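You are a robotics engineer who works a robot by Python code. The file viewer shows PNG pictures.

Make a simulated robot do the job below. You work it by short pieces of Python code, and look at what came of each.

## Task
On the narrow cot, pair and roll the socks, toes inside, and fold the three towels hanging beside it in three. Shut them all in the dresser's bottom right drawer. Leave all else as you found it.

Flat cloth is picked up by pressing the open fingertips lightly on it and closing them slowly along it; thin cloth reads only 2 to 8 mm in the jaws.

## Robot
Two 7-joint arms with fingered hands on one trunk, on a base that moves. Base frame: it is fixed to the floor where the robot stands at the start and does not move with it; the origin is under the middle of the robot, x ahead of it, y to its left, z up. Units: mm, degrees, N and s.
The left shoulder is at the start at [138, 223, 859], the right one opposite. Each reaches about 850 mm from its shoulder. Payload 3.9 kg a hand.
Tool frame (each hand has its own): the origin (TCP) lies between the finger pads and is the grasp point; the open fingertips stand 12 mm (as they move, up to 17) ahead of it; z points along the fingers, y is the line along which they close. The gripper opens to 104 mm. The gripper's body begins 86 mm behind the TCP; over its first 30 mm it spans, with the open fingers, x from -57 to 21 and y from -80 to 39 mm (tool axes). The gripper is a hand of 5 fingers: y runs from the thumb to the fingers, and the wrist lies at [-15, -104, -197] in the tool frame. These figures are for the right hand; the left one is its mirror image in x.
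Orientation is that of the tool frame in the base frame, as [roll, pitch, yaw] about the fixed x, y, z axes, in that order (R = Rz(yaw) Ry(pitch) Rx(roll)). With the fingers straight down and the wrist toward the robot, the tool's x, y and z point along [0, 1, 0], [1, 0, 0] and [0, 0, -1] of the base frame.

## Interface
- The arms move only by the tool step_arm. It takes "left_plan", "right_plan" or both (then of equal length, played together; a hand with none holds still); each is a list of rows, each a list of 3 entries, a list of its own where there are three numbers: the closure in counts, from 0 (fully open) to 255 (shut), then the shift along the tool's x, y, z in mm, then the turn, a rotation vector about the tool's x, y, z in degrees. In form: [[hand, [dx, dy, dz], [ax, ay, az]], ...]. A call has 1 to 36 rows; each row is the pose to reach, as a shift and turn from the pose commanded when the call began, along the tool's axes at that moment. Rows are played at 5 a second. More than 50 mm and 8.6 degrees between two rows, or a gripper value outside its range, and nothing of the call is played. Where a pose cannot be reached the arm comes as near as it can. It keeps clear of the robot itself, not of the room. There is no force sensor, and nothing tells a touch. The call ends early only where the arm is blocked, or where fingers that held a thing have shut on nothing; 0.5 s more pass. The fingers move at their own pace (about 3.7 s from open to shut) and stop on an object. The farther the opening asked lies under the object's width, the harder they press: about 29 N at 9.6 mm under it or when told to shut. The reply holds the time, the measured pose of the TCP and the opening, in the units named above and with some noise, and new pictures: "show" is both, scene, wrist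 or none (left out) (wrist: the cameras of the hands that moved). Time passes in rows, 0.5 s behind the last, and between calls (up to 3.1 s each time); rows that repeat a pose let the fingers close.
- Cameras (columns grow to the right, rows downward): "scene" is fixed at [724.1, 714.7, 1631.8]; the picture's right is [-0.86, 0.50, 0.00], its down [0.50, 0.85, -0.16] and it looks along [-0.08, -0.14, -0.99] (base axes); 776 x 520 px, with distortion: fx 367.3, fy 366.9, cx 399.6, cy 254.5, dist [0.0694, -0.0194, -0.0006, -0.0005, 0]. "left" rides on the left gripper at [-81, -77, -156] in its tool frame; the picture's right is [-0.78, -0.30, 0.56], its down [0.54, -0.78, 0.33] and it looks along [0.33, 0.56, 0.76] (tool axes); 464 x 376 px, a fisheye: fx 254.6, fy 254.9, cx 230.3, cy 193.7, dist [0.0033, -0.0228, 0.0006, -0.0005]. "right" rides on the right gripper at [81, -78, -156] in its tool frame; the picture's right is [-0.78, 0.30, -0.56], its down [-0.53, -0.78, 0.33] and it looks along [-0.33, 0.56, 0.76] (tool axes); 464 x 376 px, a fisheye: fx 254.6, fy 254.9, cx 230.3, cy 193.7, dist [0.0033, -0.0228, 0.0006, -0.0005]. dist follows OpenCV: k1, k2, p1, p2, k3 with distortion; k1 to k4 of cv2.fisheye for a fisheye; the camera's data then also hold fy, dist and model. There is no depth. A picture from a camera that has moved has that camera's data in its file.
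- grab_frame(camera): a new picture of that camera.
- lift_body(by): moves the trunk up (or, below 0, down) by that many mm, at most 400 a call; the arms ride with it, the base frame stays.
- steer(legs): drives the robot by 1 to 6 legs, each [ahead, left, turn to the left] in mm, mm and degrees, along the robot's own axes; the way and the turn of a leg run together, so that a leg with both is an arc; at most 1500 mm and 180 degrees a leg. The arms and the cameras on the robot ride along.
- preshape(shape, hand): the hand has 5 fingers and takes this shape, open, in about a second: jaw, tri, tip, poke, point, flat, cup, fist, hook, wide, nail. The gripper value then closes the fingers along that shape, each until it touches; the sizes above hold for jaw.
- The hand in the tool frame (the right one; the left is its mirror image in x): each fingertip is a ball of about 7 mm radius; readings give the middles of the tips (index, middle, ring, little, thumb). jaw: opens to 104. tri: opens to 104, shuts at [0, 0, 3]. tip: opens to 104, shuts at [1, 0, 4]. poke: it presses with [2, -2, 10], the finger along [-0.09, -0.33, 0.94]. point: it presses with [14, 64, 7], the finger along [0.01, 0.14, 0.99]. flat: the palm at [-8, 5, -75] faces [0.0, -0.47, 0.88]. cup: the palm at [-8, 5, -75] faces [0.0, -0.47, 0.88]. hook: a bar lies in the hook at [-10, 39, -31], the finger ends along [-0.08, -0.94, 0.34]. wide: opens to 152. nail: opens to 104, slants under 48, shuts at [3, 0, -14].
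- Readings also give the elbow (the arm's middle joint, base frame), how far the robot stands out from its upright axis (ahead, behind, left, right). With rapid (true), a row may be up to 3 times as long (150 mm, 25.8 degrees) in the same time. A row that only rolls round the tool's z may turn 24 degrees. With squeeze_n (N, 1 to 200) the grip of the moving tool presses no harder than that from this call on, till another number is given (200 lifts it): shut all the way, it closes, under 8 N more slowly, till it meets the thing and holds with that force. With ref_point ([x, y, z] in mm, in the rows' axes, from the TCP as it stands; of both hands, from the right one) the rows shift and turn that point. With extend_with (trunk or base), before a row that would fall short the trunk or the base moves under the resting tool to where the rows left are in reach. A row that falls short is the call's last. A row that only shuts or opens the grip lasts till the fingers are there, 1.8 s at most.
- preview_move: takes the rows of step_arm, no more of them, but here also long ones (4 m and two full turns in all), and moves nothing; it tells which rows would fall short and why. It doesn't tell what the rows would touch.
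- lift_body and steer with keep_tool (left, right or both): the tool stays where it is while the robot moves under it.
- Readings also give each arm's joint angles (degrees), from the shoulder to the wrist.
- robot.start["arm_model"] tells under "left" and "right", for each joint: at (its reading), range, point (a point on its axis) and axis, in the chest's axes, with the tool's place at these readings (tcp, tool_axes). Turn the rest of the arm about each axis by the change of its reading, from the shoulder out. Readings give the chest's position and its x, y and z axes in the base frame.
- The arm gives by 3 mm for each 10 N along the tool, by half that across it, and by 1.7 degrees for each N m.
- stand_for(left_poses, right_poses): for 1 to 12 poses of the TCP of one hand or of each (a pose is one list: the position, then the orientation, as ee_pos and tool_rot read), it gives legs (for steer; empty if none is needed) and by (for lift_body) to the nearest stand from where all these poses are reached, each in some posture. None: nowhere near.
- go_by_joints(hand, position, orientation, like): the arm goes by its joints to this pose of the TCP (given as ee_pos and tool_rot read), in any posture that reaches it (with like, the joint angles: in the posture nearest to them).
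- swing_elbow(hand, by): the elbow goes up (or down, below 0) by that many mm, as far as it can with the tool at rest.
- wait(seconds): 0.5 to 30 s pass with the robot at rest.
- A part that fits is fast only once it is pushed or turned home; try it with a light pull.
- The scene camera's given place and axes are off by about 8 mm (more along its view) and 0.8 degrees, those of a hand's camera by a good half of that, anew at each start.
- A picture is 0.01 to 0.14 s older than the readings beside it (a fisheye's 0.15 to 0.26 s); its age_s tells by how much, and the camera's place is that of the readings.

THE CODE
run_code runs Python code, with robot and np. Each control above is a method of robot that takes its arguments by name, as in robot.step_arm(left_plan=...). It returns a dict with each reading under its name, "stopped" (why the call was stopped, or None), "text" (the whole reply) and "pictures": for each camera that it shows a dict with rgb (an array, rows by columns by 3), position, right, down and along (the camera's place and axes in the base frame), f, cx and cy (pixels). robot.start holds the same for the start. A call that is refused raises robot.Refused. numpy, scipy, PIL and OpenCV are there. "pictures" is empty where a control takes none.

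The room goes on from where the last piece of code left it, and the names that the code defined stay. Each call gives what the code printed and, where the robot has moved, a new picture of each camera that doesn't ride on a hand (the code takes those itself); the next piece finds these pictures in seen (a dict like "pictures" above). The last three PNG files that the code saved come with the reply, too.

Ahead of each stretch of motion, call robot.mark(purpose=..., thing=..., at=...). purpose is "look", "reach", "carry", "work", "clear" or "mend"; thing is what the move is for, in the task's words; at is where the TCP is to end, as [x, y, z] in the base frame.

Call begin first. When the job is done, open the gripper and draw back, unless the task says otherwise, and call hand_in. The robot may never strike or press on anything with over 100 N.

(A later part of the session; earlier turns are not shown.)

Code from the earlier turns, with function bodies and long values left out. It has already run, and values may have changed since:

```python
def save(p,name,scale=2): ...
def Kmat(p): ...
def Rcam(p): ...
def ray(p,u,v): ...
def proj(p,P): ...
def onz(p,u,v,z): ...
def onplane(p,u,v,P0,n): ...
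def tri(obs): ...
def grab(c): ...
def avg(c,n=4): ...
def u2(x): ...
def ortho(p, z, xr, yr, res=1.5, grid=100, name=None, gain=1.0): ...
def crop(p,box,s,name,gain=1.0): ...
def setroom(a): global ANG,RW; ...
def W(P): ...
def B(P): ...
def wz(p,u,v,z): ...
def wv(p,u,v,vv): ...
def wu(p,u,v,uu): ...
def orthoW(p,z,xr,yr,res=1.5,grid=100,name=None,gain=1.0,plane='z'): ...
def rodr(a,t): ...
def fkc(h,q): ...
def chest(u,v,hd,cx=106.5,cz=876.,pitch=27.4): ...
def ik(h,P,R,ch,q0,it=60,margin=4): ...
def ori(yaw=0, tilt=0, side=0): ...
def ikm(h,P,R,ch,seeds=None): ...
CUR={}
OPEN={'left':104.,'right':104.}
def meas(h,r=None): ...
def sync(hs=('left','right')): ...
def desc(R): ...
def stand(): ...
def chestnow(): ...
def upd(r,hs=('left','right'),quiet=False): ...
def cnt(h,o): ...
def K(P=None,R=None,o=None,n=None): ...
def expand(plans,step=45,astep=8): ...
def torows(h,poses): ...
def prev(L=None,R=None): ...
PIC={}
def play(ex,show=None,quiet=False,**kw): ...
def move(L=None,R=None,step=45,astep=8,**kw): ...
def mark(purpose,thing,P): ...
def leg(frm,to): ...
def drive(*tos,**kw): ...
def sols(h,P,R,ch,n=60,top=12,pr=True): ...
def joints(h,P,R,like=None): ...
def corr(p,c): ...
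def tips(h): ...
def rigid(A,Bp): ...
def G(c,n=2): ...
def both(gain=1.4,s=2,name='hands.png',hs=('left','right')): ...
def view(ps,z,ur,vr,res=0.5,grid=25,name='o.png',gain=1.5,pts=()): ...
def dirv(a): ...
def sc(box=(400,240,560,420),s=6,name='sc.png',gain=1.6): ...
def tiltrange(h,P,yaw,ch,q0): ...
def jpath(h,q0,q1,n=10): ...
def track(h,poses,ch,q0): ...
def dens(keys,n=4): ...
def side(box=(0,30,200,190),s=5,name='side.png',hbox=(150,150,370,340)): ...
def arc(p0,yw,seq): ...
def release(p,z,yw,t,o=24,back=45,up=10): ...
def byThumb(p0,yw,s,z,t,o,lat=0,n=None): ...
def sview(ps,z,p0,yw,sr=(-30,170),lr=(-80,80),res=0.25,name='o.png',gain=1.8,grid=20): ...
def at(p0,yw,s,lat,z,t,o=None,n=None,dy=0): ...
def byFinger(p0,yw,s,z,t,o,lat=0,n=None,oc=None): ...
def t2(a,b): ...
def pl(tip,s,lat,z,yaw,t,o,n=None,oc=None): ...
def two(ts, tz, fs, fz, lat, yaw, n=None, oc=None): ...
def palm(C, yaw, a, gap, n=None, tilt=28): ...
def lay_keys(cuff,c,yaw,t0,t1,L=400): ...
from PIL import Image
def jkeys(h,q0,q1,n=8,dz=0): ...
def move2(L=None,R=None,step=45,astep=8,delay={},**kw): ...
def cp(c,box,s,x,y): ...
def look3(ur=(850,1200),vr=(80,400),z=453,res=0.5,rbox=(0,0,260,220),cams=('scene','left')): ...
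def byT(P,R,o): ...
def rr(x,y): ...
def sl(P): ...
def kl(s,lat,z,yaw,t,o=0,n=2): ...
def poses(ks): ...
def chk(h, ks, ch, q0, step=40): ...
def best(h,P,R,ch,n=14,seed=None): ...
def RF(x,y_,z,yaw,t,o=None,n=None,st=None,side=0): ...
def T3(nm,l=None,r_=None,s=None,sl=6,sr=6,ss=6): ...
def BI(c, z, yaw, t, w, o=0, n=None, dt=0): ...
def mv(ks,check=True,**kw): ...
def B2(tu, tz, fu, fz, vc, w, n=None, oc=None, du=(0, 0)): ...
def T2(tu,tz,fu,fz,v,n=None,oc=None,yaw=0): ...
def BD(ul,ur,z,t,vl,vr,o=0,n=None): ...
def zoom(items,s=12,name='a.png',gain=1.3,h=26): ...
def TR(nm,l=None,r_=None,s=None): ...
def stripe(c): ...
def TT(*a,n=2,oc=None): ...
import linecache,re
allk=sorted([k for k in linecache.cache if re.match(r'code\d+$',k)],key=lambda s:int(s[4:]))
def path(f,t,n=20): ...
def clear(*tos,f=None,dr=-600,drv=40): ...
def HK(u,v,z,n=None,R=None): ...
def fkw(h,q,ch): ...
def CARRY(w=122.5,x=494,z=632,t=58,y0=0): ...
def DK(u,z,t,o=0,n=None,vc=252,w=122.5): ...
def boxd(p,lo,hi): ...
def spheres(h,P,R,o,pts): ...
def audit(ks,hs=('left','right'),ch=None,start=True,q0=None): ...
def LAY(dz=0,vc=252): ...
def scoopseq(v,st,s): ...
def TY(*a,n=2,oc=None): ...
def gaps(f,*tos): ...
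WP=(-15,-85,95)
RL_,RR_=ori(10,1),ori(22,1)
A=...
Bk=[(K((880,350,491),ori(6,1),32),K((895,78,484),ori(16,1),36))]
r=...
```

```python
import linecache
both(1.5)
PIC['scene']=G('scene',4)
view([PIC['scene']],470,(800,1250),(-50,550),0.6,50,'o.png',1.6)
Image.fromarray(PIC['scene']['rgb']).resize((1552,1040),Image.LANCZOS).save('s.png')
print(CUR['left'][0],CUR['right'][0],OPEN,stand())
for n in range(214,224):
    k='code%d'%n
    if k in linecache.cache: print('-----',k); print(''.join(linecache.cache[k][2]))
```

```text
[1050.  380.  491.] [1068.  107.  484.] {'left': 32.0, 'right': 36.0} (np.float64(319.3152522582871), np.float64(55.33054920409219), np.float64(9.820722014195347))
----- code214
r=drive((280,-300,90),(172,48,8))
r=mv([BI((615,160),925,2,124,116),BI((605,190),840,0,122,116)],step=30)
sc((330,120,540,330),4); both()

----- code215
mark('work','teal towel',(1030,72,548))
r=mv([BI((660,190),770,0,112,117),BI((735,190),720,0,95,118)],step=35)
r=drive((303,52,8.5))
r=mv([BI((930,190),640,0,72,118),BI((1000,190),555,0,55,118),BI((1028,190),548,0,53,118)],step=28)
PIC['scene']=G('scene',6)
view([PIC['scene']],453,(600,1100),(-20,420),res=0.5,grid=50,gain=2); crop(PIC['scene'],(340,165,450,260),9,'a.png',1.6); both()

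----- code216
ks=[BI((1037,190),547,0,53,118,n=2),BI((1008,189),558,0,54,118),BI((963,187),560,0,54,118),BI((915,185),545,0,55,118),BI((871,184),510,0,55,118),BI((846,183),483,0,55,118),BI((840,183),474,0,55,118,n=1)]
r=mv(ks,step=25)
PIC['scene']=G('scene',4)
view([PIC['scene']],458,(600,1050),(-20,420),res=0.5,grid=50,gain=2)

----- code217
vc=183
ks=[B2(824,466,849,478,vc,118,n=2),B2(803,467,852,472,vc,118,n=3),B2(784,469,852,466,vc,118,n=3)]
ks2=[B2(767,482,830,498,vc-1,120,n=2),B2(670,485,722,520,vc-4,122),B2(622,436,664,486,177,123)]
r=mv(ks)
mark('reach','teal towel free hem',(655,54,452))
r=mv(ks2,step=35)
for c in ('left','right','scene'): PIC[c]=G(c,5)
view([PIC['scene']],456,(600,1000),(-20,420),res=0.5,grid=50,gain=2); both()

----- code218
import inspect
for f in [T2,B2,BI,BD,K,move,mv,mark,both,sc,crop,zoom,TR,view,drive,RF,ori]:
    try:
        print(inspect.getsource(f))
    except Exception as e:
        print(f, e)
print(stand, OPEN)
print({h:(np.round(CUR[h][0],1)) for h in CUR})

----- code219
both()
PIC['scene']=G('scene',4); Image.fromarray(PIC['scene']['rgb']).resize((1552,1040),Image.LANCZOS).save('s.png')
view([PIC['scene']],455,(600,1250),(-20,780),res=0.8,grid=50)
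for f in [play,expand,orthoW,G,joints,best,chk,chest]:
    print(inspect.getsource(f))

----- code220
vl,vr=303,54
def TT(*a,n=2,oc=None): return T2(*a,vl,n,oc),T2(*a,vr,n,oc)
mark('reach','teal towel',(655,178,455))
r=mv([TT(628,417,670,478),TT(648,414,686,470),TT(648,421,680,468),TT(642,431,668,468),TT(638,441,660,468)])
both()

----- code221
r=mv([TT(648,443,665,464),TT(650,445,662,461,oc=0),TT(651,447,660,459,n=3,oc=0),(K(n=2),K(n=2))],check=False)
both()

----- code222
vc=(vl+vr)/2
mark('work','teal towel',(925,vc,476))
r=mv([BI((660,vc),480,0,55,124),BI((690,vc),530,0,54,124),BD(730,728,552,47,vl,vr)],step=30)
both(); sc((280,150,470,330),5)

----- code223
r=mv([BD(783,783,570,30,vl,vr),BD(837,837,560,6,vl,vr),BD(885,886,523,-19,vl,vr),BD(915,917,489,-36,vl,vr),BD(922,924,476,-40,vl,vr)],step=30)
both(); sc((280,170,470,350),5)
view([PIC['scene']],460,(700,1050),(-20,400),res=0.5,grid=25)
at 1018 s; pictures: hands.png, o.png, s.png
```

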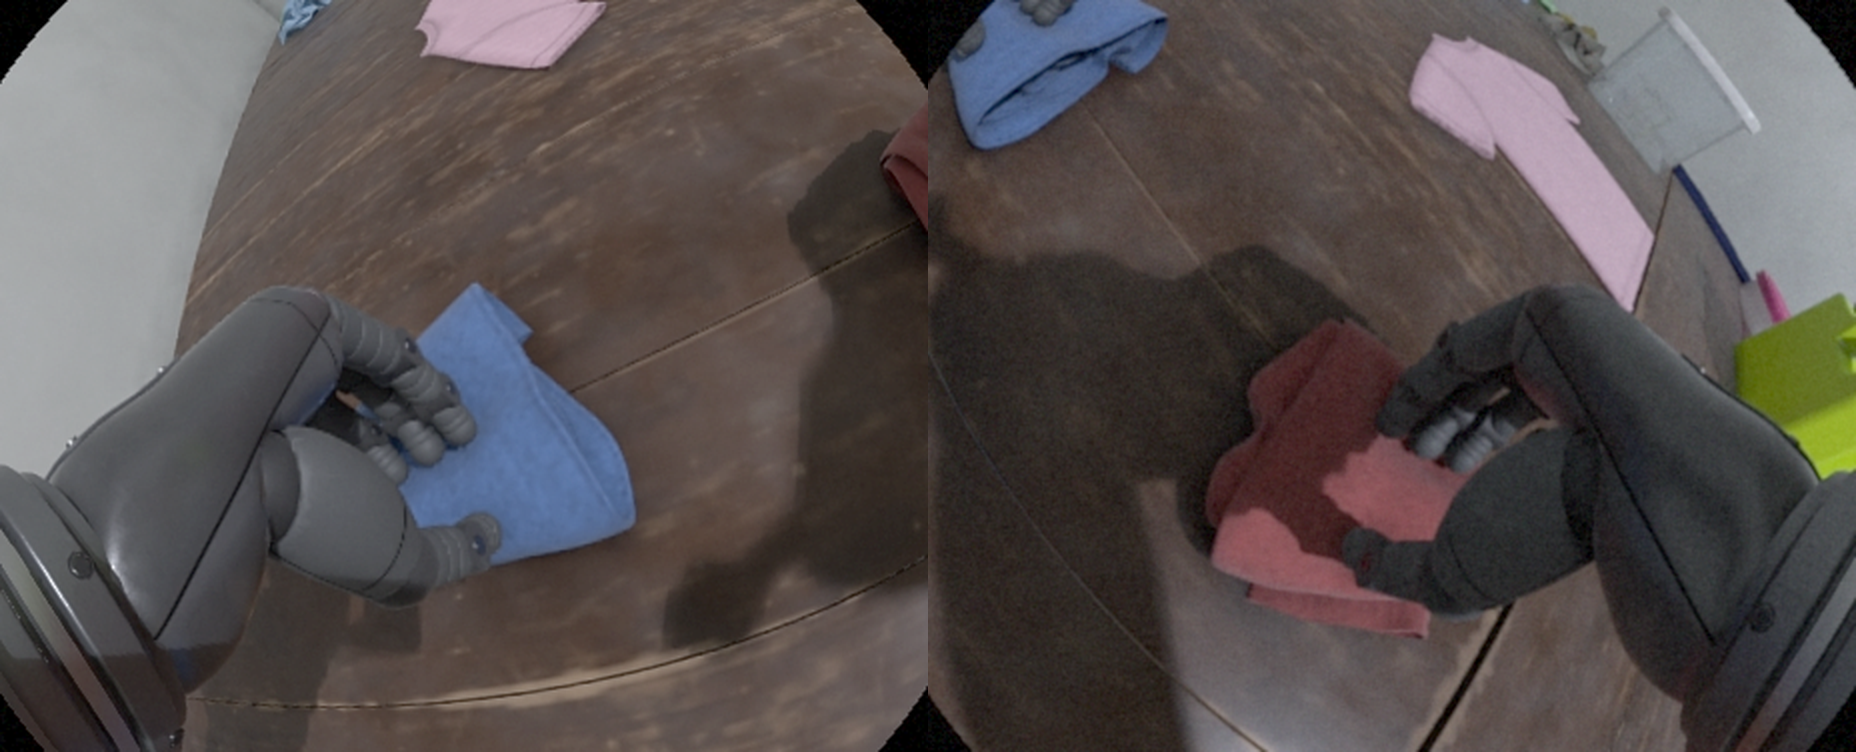

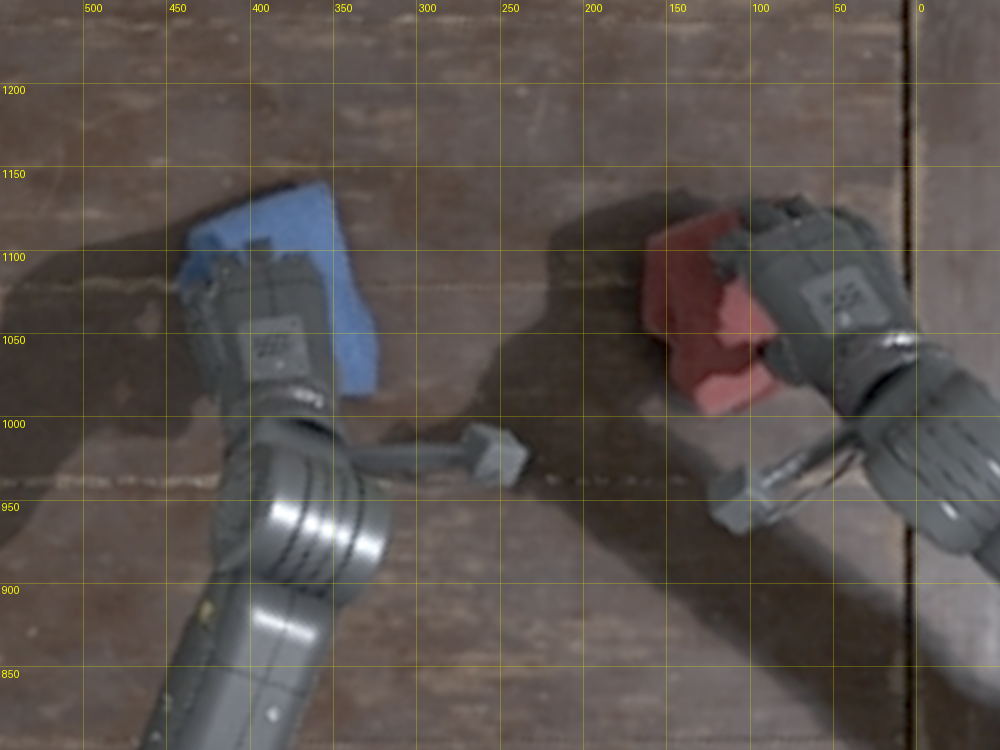

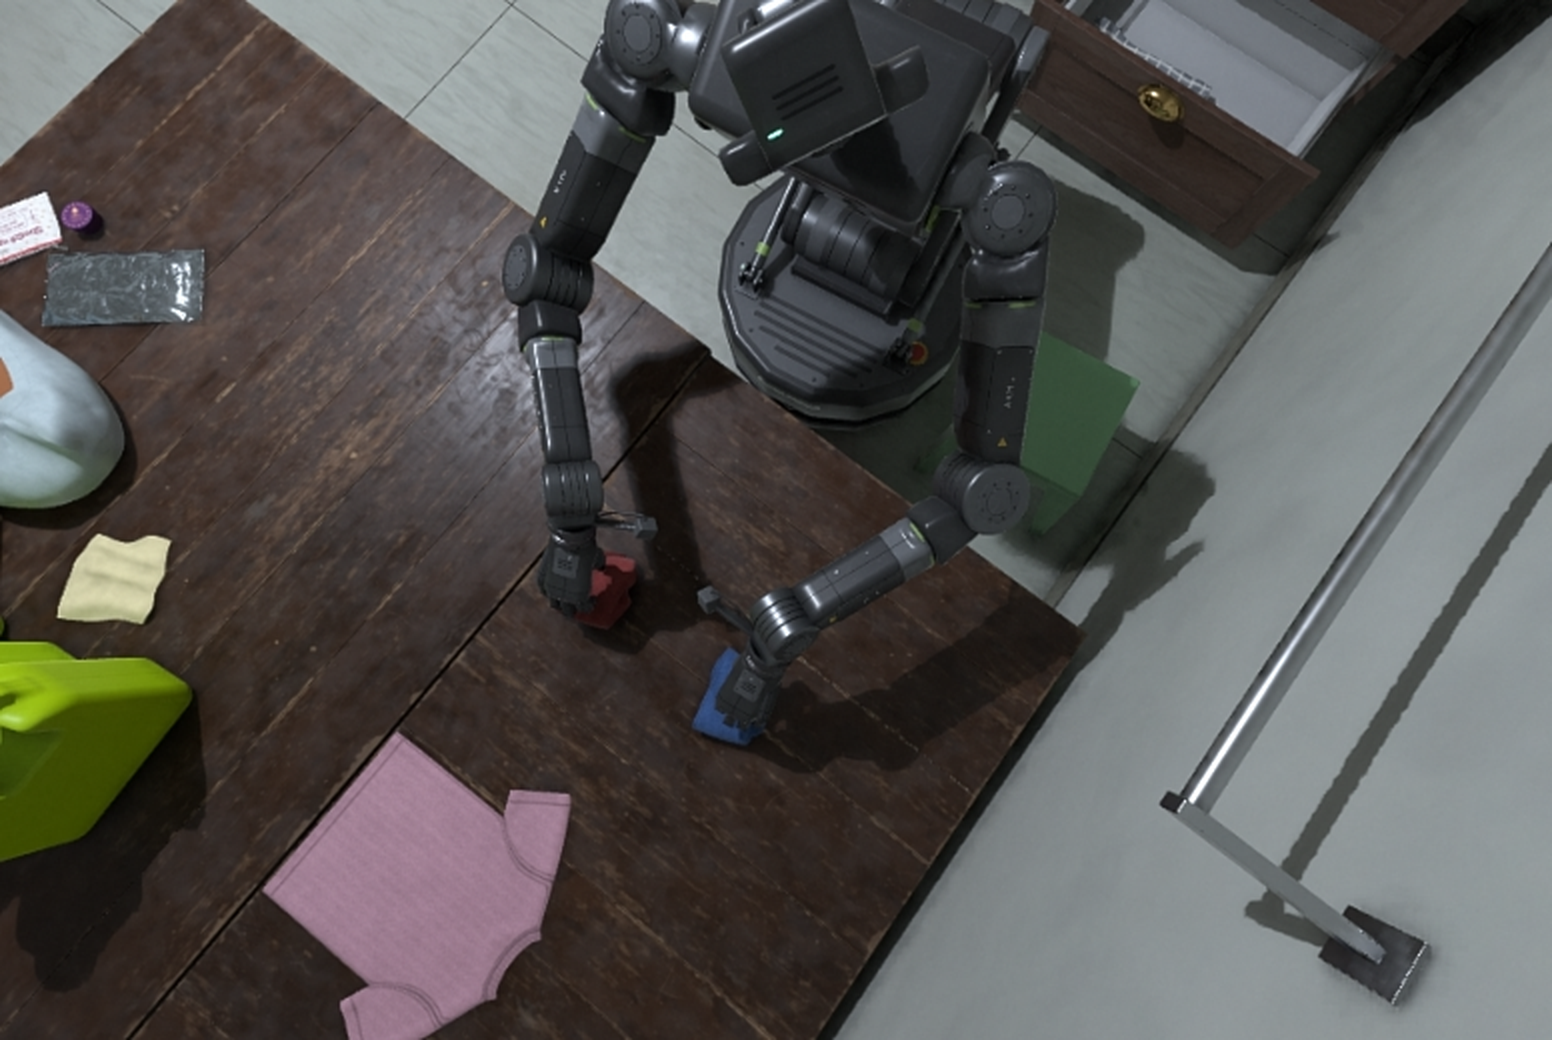

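```python
PIC['right']=G('right',8); PIC['left']=G('left',6)
crop(PIC['right'],(0,0,140,90),10,'a.png',1.5)
crop(PIC['left'],(150,130,330,300),6,'b.png',1.3)
ks_=sorted([int(k[4:]) for k in linecache.cache if k.startswith('code') and k[4:].isdigit()])
print(ks_[0],ks_[-1])
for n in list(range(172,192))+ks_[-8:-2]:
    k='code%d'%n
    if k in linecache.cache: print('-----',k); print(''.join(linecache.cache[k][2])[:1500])
```

```text
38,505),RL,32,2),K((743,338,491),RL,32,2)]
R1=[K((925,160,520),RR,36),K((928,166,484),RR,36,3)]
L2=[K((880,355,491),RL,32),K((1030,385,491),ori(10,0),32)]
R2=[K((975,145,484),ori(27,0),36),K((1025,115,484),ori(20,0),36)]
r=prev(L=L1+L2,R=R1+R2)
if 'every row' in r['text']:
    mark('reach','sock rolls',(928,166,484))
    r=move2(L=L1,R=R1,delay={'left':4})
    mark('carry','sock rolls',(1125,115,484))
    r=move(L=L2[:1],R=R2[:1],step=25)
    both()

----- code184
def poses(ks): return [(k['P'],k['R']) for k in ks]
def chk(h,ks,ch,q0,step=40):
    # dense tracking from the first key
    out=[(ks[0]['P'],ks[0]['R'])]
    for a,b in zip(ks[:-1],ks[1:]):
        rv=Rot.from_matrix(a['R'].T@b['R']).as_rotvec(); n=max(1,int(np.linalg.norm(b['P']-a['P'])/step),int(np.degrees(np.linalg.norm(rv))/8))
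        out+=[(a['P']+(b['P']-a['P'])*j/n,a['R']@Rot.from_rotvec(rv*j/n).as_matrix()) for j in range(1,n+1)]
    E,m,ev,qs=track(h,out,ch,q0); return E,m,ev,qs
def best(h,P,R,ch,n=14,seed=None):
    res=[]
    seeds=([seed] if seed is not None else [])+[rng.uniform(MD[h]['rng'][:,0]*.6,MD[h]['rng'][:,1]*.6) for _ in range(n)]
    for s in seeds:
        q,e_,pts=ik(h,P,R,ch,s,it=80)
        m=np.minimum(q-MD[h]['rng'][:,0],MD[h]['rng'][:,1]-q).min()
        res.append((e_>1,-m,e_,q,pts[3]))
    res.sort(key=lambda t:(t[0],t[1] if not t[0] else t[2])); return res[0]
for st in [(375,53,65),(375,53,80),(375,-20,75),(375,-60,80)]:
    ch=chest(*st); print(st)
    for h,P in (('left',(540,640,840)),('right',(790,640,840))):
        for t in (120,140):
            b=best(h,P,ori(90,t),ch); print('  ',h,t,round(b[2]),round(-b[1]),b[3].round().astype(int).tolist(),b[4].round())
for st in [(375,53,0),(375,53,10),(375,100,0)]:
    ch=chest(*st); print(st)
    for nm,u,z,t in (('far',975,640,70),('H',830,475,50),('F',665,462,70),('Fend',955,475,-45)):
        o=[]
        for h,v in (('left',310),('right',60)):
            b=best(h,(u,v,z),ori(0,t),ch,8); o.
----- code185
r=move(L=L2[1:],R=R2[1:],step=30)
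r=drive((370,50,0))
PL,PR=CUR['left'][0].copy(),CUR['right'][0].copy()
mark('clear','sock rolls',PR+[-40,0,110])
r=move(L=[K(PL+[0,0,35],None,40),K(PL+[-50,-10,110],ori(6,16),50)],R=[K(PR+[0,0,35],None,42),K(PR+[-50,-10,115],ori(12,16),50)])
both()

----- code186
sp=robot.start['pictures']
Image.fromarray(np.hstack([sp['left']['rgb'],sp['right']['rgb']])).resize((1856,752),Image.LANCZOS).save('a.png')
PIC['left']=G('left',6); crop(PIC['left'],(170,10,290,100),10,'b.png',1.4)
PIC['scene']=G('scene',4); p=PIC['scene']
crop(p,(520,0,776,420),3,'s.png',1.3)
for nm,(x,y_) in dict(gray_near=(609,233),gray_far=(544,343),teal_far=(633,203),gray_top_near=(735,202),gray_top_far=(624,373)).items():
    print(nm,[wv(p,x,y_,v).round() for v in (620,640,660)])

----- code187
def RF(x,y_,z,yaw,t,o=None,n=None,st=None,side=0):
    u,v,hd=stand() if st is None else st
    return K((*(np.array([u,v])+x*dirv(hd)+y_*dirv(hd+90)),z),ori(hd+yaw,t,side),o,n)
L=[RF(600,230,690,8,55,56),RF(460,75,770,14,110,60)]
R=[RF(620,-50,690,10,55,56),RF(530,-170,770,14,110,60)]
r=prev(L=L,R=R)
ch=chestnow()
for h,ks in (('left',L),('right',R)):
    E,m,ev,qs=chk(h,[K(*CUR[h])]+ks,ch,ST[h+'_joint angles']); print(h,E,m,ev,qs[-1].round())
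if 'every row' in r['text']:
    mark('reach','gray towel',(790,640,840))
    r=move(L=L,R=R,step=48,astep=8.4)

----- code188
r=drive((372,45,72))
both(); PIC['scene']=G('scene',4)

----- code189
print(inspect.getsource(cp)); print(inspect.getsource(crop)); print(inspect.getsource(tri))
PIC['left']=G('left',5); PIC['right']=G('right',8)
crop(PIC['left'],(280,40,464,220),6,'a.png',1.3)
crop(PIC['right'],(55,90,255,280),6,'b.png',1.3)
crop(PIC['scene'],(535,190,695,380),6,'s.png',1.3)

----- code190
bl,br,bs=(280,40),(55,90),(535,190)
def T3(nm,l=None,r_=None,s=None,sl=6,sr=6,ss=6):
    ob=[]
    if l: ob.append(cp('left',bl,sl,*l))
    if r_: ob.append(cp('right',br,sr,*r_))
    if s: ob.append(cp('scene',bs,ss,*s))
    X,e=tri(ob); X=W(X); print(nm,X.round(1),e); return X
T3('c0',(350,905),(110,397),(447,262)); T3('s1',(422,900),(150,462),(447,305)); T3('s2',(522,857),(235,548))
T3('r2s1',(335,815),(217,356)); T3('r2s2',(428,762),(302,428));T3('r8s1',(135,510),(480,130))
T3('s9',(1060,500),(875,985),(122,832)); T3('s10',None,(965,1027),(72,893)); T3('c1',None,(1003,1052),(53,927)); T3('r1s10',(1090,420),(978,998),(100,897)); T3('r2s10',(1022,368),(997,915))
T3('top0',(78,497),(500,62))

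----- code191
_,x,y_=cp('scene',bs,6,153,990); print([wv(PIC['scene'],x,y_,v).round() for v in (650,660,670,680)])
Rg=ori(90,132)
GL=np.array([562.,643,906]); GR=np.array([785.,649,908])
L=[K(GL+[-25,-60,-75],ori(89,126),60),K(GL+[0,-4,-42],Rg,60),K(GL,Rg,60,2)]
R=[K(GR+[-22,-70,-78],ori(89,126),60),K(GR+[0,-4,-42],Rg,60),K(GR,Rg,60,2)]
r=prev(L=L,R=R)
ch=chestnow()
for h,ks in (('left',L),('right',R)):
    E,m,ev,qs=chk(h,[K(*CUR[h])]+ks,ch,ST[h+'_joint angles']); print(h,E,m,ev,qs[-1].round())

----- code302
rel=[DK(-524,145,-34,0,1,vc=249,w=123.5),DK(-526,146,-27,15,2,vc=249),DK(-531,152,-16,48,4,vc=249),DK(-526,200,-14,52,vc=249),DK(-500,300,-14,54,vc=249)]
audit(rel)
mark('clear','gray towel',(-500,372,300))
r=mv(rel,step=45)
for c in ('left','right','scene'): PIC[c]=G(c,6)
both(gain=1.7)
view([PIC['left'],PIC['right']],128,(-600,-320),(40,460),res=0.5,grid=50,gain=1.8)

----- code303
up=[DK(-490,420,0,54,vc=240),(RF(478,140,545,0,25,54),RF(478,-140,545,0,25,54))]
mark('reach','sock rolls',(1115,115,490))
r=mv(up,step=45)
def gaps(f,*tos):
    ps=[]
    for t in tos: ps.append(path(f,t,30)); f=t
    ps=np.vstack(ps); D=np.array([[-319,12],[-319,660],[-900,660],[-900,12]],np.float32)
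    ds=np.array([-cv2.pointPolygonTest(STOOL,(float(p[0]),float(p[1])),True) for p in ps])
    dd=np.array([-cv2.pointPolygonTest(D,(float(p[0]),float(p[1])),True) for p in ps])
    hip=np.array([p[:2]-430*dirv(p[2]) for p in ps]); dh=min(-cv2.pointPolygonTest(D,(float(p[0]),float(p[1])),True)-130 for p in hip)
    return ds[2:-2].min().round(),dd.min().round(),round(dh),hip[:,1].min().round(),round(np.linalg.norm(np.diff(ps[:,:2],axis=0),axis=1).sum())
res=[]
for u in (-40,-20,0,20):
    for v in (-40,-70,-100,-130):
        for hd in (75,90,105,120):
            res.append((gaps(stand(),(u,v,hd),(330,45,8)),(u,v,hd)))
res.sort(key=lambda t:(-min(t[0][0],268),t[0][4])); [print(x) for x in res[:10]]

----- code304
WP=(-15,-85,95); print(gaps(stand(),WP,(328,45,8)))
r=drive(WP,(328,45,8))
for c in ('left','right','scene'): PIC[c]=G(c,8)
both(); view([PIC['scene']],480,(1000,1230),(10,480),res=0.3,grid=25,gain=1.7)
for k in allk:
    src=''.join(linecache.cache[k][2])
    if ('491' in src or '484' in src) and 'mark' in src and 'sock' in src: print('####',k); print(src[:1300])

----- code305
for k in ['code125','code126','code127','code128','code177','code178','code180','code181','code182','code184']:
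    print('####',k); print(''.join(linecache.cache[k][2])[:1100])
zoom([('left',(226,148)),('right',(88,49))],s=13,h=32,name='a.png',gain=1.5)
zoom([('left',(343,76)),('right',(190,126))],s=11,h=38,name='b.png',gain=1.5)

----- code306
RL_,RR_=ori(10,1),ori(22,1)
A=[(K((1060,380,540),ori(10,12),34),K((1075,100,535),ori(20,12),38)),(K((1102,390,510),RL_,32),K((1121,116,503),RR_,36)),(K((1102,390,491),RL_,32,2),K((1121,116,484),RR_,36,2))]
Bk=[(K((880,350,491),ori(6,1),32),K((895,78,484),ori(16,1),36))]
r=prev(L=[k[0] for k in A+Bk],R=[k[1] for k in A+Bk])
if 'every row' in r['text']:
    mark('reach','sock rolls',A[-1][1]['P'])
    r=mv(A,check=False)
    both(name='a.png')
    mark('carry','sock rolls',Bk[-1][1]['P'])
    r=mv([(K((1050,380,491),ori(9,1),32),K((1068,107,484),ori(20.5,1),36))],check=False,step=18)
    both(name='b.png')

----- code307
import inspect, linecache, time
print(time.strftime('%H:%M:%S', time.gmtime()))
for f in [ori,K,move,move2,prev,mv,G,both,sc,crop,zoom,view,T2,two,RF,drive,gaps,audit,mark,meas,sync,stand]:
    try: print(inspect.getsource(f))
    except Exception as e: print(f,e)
at 1018 s; pictures: a.png, b.png
```

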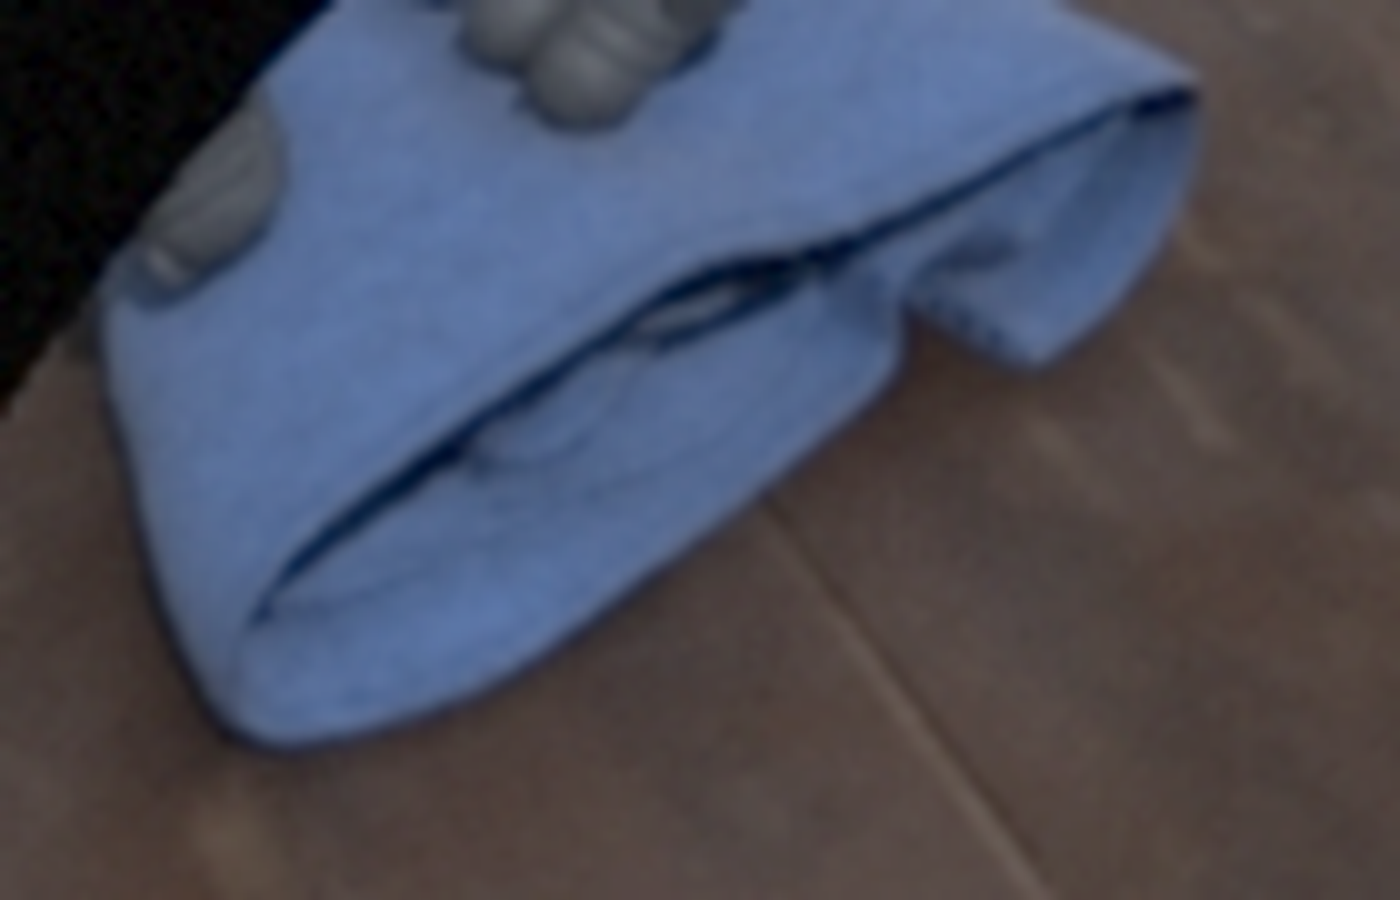

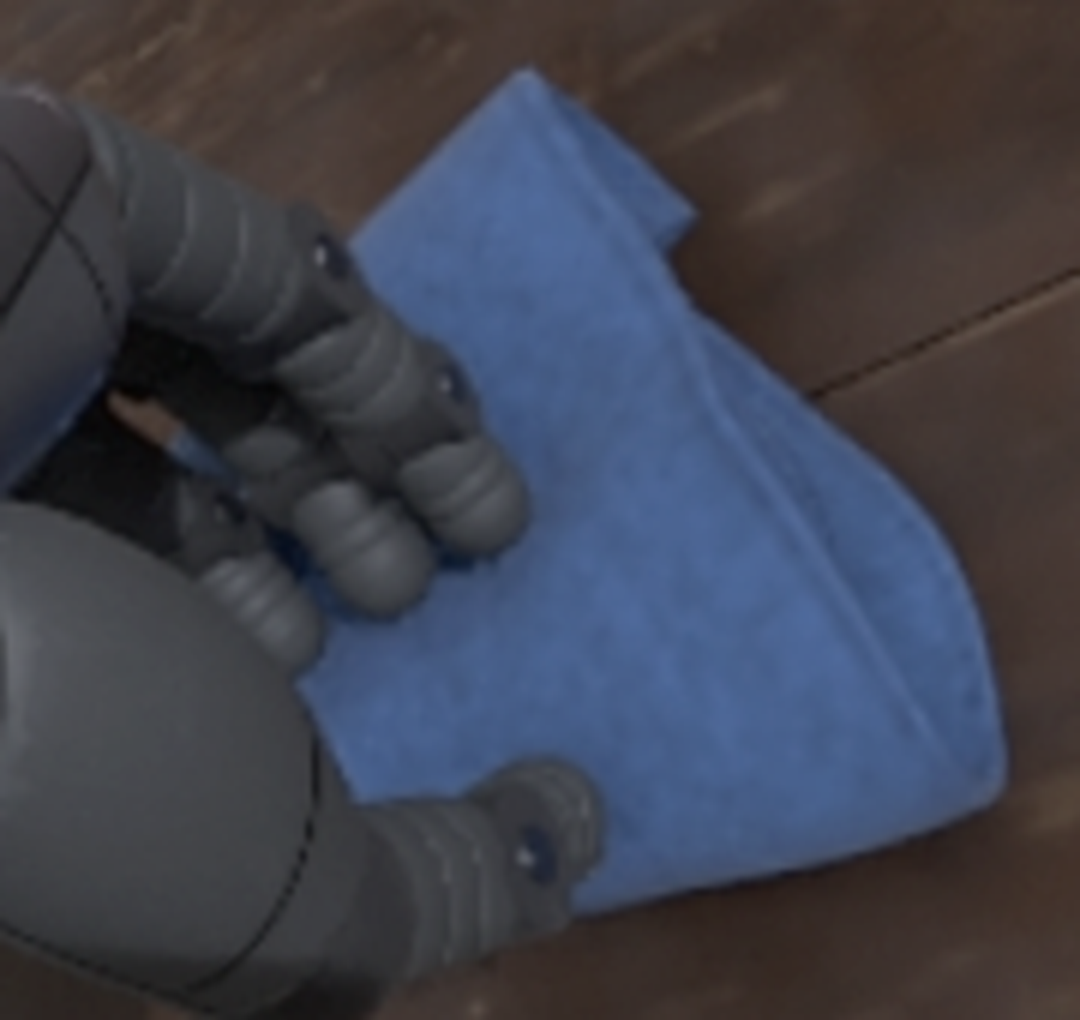

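```python
import os
def Tq(nm,l,r_):
    X,e=tri([cp('left',(150,130),6,*l),cp('right',(0,0),10,*r_)]); X=W(X); print(nm,X.round(1),e); return X
Tq('far top',(528,70),(1197,82)); Tq('cuff corner',(697,212),(1035,370)); Tq('near bottom',(1000,790),(270,748))
Tq('index tip',(470,500),(585,75))
for nm,(x,y_) in dict(innerfar=(900,345),bot1=(770,495),bot2=(500,690),innerfar_top=(840,275)).items():
    print(nm,[wz(PIC['right'],(x+.5)/10-.5,(y_+.5)/10-.5,z).round() for z in (452,460,468)])
view([PIC['left'],PIC['right'],PIC['scene']],478,(980,1180),(290,470),0.3,25,'o.png',1.5)
```

```text
far top [1132.9  356.2  491.9] [0.1, 0.1]
cuff corner [1119.4  348.2  458.8] [0.3, 0.3]
near bottom [1020.1  329.1  459.8] [1.1, 1.1]
index tip [1067.1  375.9  495.7] [1.0, 1.0]
innerfar [array([1112.,  366.,  452.]), array([1105.,  357.,  460.]), array([1099.,  348.,  468.])]
bot1 [array([1086.,  346.,  452.]), array([1081.,  338.,  460.]), array([1075.,  330.,  468.])]
bot2 [array([1048.,  332.,  452.]), array([1044.,  324.,  460.]), array([1040.,  316.,  468.])]
innerfar_top [array([1111.,  383.,  452.]), array([1105.,  373.,  460.]), array([1098.,  363.,  468.])]
at 1018 s; pictures: o.png
```

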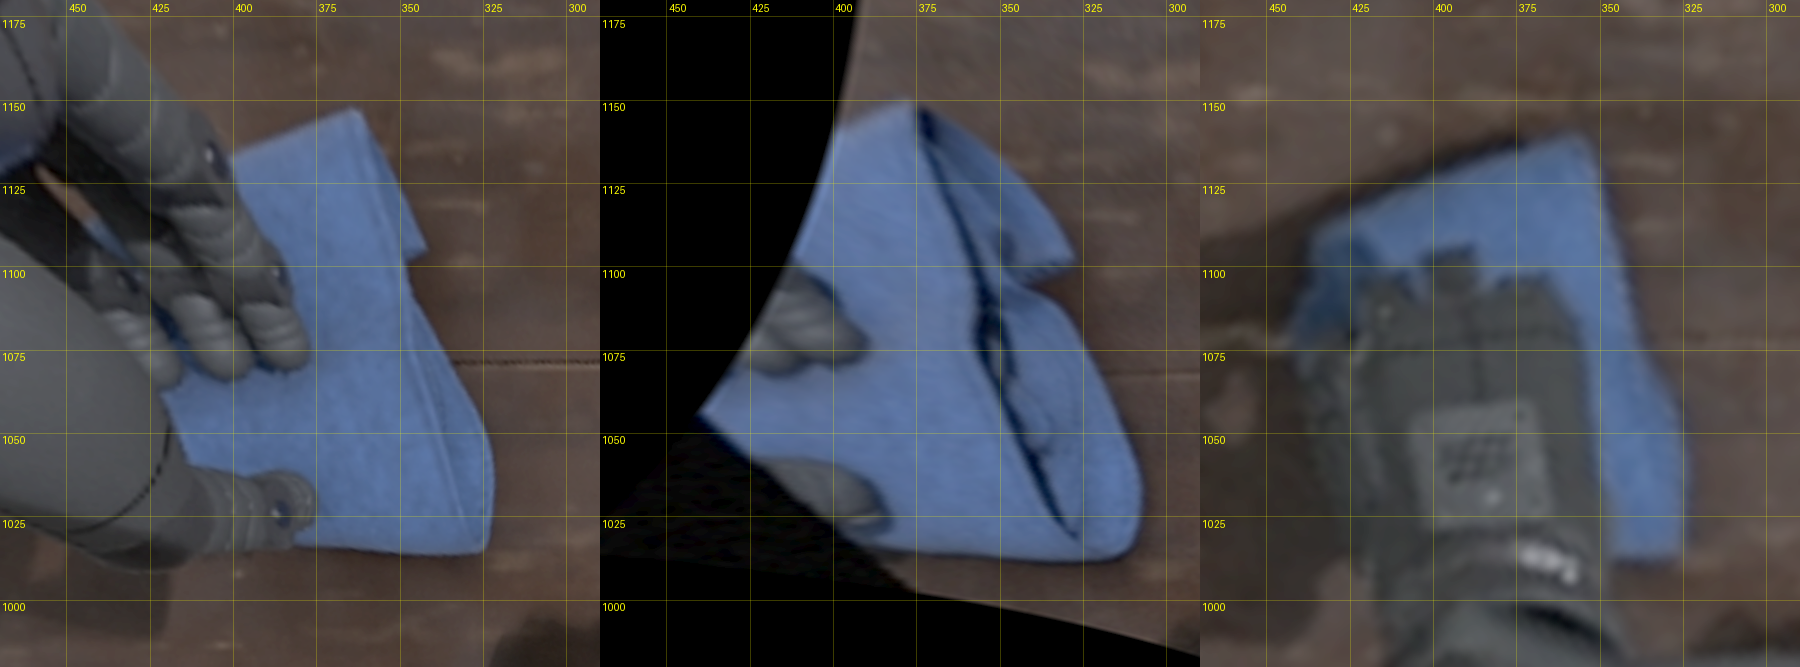

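```python
ks=[K((1103,391,490),ori(12,1),32),K((1160,404,490),ori(14,1),32)]
r=prev(L=ks)
mark('mend','blue socks',ks[0]['P'])
r=move(L=ks[:1],step=14)
side(box=(0,0,190,110),hbox=(130,110,350,320),name='a.png')
```

```text
left hand would fall short: row 2 (row 2: joint 4 at its end (1 is at the shoulder); short by 28.0 mm and 1.0 degrees; no clear posture reaches the last pose from here; it does with the base 100.0 mm ahead and 0.0 to the left; with extend_with the robot looks for a place from which the rows are in reach)
left fingertips at the last pose, as now bent (base frame): [[945.0, 819.0, 487.0], [935.0, 833.0, 487.0], [925.0, 847.0, 491.0], [917.0, 858.0, 503.0], [904.0, 797.0, 487.0]]
t=1019.8 stand=[319.2  55.4   9.8] chestz=873.5
 left: P=[1102.1  391.5  490.1] err=[-0.9  0.5  0.1] yaw12 z[0.02, 0.0, -1.0] open=32.9 elbow=[691. 423. 717.] q=[90, 17, -56, 44, 36, -52, 29]
at 1020 s; pictures: scene
```

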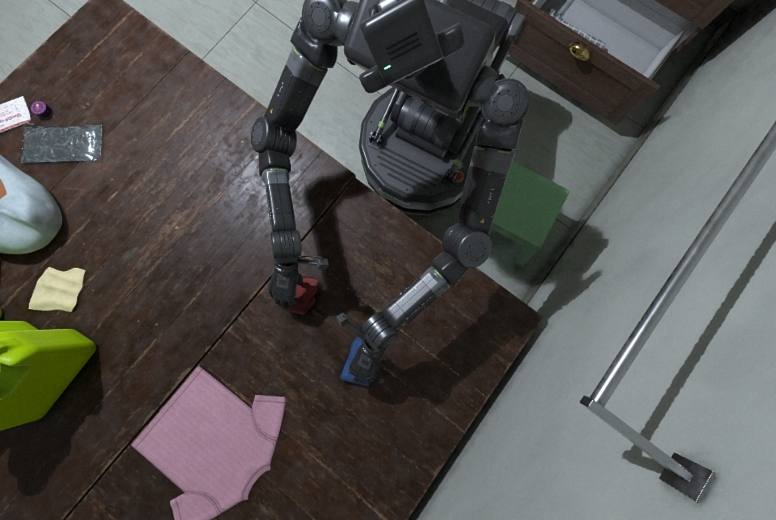

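View /tmp/a.png

```text
The path /tmp/a.png does not exist. Please provide a valid path.
```

```python
print(os.getcwd())
PIC['right']=G('right',8); PIC['left']=G('left',6)
crop(PIC['right'],(20,0,170,100),9,'a.png',1.5)
crop(PIC['left'],(150,130,330,320),5,'b.png',1.3)
```

```text
/workdir/runs/start0
at 1020 s; pictures: a.png, b.png
```

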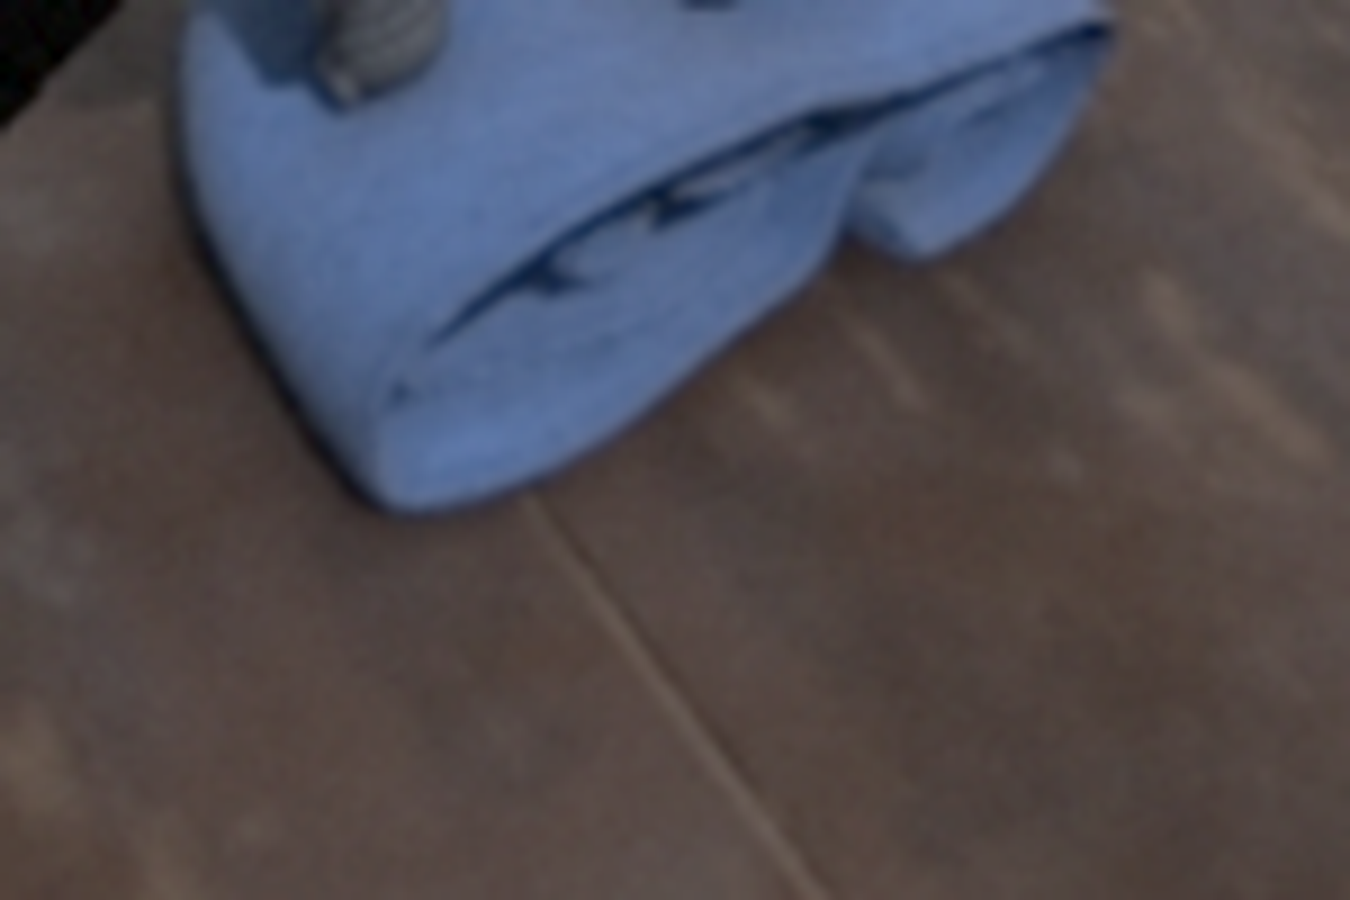

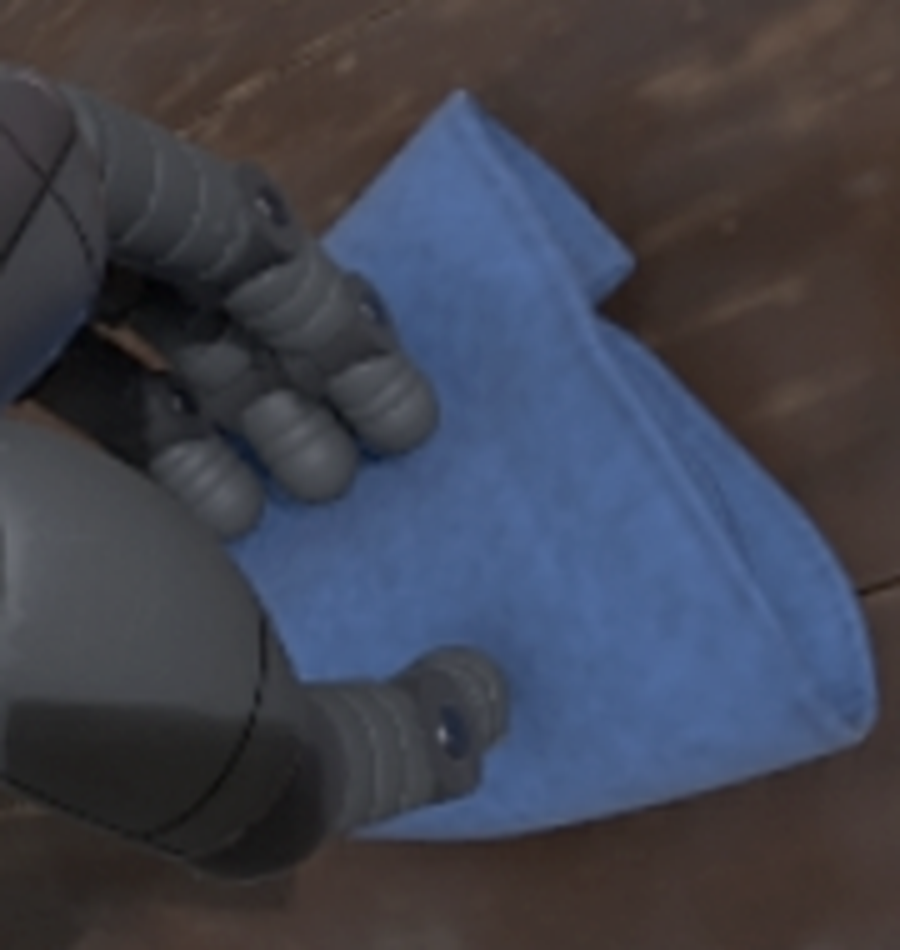

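```python
def Tq(nm,l,r_,bl=(150,130),sl_=5,br=(20,0),sr=9):
    X,e=tri([cp('left',bl,sl_,*l),cp('right',br,sr,*r_)]); X=W(X); print(nm,X.round(1),e); return X
Tq('far top',(461,90),(1116,22)); Tq('cuff corner',(634,262),(922,262)); Tq('near bottom',(872,725),(390,515))
for nm,(x,y_) in dict(innerfar=(835,255),bot1=(700,375),bot2=(540,480),innerfar_top=(865,160)).items():
    print(nm,[wz(PIC['right'],20+(x+.5)/9-.5,(y_+.5)/9-.5,z).round() for z in (452,460,468,476)])
PIC['scene']=G('scene',6)
view([PIC['left'],PIC['right'],PIC['scene']],478,(1020,1220),(300,480),0.3,25,'o.png',1.5)
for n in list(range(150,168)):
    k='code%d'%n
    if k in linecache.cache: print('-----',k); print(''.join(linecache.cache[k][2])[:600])
```

```text
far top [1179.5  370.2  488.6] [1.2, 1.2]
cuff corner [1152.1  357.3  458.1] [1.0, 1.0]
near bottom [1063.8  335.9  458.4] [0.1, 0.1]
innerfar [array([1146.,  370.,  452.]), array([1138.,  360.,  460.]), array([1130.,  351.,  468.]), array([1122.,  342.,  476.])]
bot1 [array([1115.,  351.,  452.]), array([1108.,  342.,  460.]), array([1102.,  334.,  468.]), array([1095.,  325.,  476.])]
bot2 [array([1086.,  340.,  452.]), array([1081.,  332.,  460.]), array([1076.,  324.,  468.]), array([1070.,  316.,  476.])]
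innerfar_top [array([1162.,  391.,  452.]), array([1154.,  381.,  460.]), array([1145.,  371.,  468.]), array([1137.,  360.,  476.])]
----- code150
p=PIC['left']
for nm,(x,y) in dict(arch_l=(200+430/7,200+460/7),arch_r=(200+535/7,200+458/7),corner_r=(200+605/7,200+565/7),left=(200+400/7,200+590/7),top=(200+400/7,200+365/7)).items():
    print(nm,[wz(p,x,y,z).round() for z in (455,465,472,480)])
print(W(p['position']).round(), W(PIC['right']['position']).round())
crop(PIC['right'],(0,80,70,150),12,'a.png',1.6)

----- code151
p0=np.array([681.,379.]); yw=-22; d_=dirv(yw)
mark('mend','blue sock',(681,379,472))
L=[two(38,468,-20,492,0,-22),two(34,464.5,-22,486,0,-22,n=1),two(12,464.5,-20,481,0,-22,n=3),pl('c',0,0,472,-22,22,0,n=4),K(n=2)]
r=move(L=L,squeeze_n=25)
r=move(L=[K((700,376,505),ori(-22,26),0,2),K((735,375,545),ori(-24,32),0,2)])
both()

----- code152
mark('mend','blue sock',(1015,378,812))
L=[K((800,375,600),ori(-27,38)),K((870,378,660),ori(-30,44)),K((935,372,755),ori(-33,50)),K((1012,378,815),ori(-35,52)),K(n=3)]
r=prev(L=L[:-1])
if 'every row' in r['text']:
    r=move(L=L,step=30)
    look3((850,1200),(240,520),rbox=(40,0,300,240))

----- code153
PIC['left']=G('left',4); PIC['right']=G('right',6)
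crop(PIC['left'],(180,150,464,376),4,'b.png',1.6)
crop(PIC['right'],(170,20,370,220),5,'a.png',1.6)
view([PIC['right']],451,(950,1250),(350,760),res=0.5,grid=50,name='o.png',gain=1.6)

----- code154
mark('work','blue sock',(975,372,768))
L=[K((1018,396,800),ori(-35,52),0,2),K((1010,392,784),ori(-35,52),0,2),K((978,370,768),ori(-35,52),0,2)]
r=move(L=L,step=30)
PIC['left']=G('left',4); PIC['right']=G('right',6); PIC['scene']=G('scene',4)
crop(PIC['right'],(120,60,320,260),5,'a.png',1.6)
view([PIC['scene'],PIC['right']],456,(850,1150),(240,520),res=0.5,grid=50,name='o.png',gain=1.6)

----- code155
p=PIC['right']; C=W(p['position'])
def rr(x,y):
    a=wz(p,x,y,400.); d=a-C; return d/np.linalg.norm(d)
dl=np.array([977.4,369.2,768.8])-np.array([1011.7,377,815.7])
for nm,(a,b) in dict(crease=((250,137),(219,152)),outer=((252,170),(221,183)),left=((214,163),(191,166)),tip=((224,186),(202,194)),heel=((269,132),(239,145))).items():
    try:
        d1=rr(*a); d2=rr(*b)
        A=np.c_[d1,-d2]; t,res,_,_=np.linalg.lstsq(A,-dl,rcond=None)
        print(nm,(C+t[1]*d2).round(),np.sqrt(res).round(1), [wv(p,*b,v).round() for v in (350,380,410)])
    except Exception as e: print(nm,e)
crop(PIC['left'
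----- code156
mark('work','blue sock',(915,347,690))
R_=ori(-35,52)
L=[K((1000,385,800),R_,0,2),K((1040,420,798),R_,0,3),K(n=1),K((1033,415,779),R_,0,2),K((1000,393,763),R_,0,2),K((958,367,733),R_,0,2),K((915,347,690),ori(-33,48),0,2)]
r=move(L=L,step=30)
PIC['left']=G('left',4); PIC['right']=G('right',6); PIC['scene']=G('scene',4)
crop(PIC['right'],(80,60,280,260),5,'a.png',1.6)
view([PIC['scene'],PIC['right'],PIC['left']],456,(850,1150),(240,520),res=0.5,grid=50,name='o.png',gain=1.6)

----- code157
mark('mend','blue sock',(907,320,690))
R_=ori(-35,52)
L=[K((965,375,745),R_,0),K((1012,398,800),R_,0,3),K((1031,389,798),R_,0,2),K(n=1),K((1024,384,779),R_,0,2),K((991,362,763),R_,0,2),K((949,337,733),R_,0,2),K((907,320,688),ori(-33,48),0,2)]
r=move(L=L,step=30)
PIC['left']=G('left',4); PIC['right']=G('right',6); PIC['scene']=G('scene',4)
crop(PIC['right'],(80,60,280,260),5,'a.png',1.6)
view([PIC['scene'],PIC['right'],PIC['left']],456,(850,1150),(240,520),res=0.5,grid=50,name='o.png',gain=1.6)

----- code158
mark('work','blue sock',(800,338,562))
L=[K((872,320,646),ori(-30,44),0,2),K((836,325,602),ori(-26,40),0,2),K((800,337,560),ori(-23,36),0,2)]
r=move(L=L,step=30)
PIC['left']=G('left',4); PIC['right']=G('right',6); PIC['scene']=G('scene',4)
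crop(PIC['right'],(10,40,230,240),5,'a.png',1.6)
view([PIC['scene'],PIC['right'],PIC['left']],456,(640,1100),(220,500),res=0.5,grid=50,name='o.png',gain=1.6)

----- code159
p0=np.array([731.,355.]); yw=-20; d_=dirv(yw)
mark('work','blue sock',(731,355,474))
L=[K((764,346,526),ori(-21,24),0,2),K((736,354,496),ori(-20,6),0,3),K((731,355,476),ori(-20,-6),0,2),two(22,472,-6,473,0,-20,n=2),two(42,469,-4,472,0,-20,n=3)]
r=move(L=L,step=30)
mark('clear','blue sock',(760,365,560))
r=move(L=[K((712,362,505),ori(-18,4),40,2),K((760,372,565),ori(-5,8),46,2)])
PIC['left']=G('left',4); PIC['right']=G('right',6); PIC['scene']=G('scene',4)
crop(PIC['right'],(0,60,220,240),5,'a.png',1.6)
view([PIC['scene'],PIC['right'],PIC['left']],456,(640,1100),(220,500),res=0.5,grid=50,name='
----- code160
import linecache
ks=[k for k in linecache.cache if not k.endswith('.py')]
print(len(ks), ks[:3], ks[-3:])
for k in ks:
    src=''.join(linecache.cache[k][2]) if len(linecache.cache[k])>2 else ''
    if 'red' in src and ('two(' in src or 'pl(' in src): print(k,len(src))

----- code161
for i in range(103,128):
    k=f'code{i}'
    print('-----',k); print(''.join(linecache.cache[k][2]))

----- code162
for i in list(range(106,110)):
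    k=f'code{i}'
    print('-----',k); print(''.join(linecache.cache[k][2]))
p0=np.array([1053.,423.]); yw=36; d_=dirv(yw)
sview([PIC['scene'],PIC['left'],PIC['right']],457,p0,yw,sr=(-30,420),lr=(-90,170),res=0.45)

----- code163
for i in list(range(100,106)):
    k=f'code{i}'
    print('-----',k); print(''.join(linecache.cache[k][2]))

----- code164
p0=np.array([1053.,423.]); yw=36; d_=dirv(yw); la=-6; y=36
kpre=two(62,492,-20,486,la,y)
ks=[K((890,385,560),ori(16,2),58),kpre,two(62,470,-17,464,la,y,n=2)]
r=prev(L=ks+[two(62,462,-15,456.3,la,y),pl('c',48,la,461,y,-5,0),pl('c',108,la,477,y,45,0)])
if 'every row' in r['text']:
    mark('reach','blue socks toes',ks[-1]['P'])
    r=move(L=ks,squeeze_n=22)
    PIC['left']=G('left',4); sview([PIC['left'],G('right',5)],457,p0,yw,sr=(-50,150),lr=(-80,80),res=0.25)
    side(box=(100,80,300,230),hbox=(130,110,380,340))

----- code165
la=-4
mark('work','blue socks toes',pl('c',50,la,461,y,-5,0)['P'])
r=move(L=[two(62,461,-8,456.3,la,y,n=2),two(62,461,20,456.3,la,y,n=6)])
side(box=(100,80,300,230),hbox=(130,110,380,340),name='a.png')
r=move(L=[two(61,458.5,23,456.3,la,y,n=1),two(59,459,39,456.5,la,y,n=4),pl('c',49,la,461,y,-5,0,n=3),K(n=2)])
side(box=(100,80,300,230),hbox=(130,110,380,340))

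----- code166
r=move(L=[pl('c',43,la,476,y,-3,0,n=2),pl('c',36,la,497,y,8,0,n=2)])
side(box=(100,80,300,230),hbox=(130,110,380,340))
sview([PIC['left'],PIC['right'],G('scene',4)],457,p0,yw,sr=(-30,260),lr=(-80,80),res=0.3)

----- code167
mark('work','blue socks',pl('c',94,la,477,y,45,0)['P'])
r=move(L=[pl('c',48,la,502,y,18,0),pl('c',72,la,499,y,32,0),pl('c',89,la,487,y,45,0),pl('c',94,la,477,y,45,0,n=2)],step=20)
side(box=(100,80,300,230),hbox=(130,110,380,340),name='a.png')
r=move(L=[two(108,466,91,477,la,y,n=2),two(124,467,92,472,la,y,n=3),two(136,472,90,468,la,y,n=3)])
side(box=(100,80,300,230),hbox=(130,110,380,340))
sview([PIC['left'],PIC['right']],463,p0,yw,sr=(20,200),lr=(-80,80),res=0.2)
at 1020 s; pictures: o.png
```

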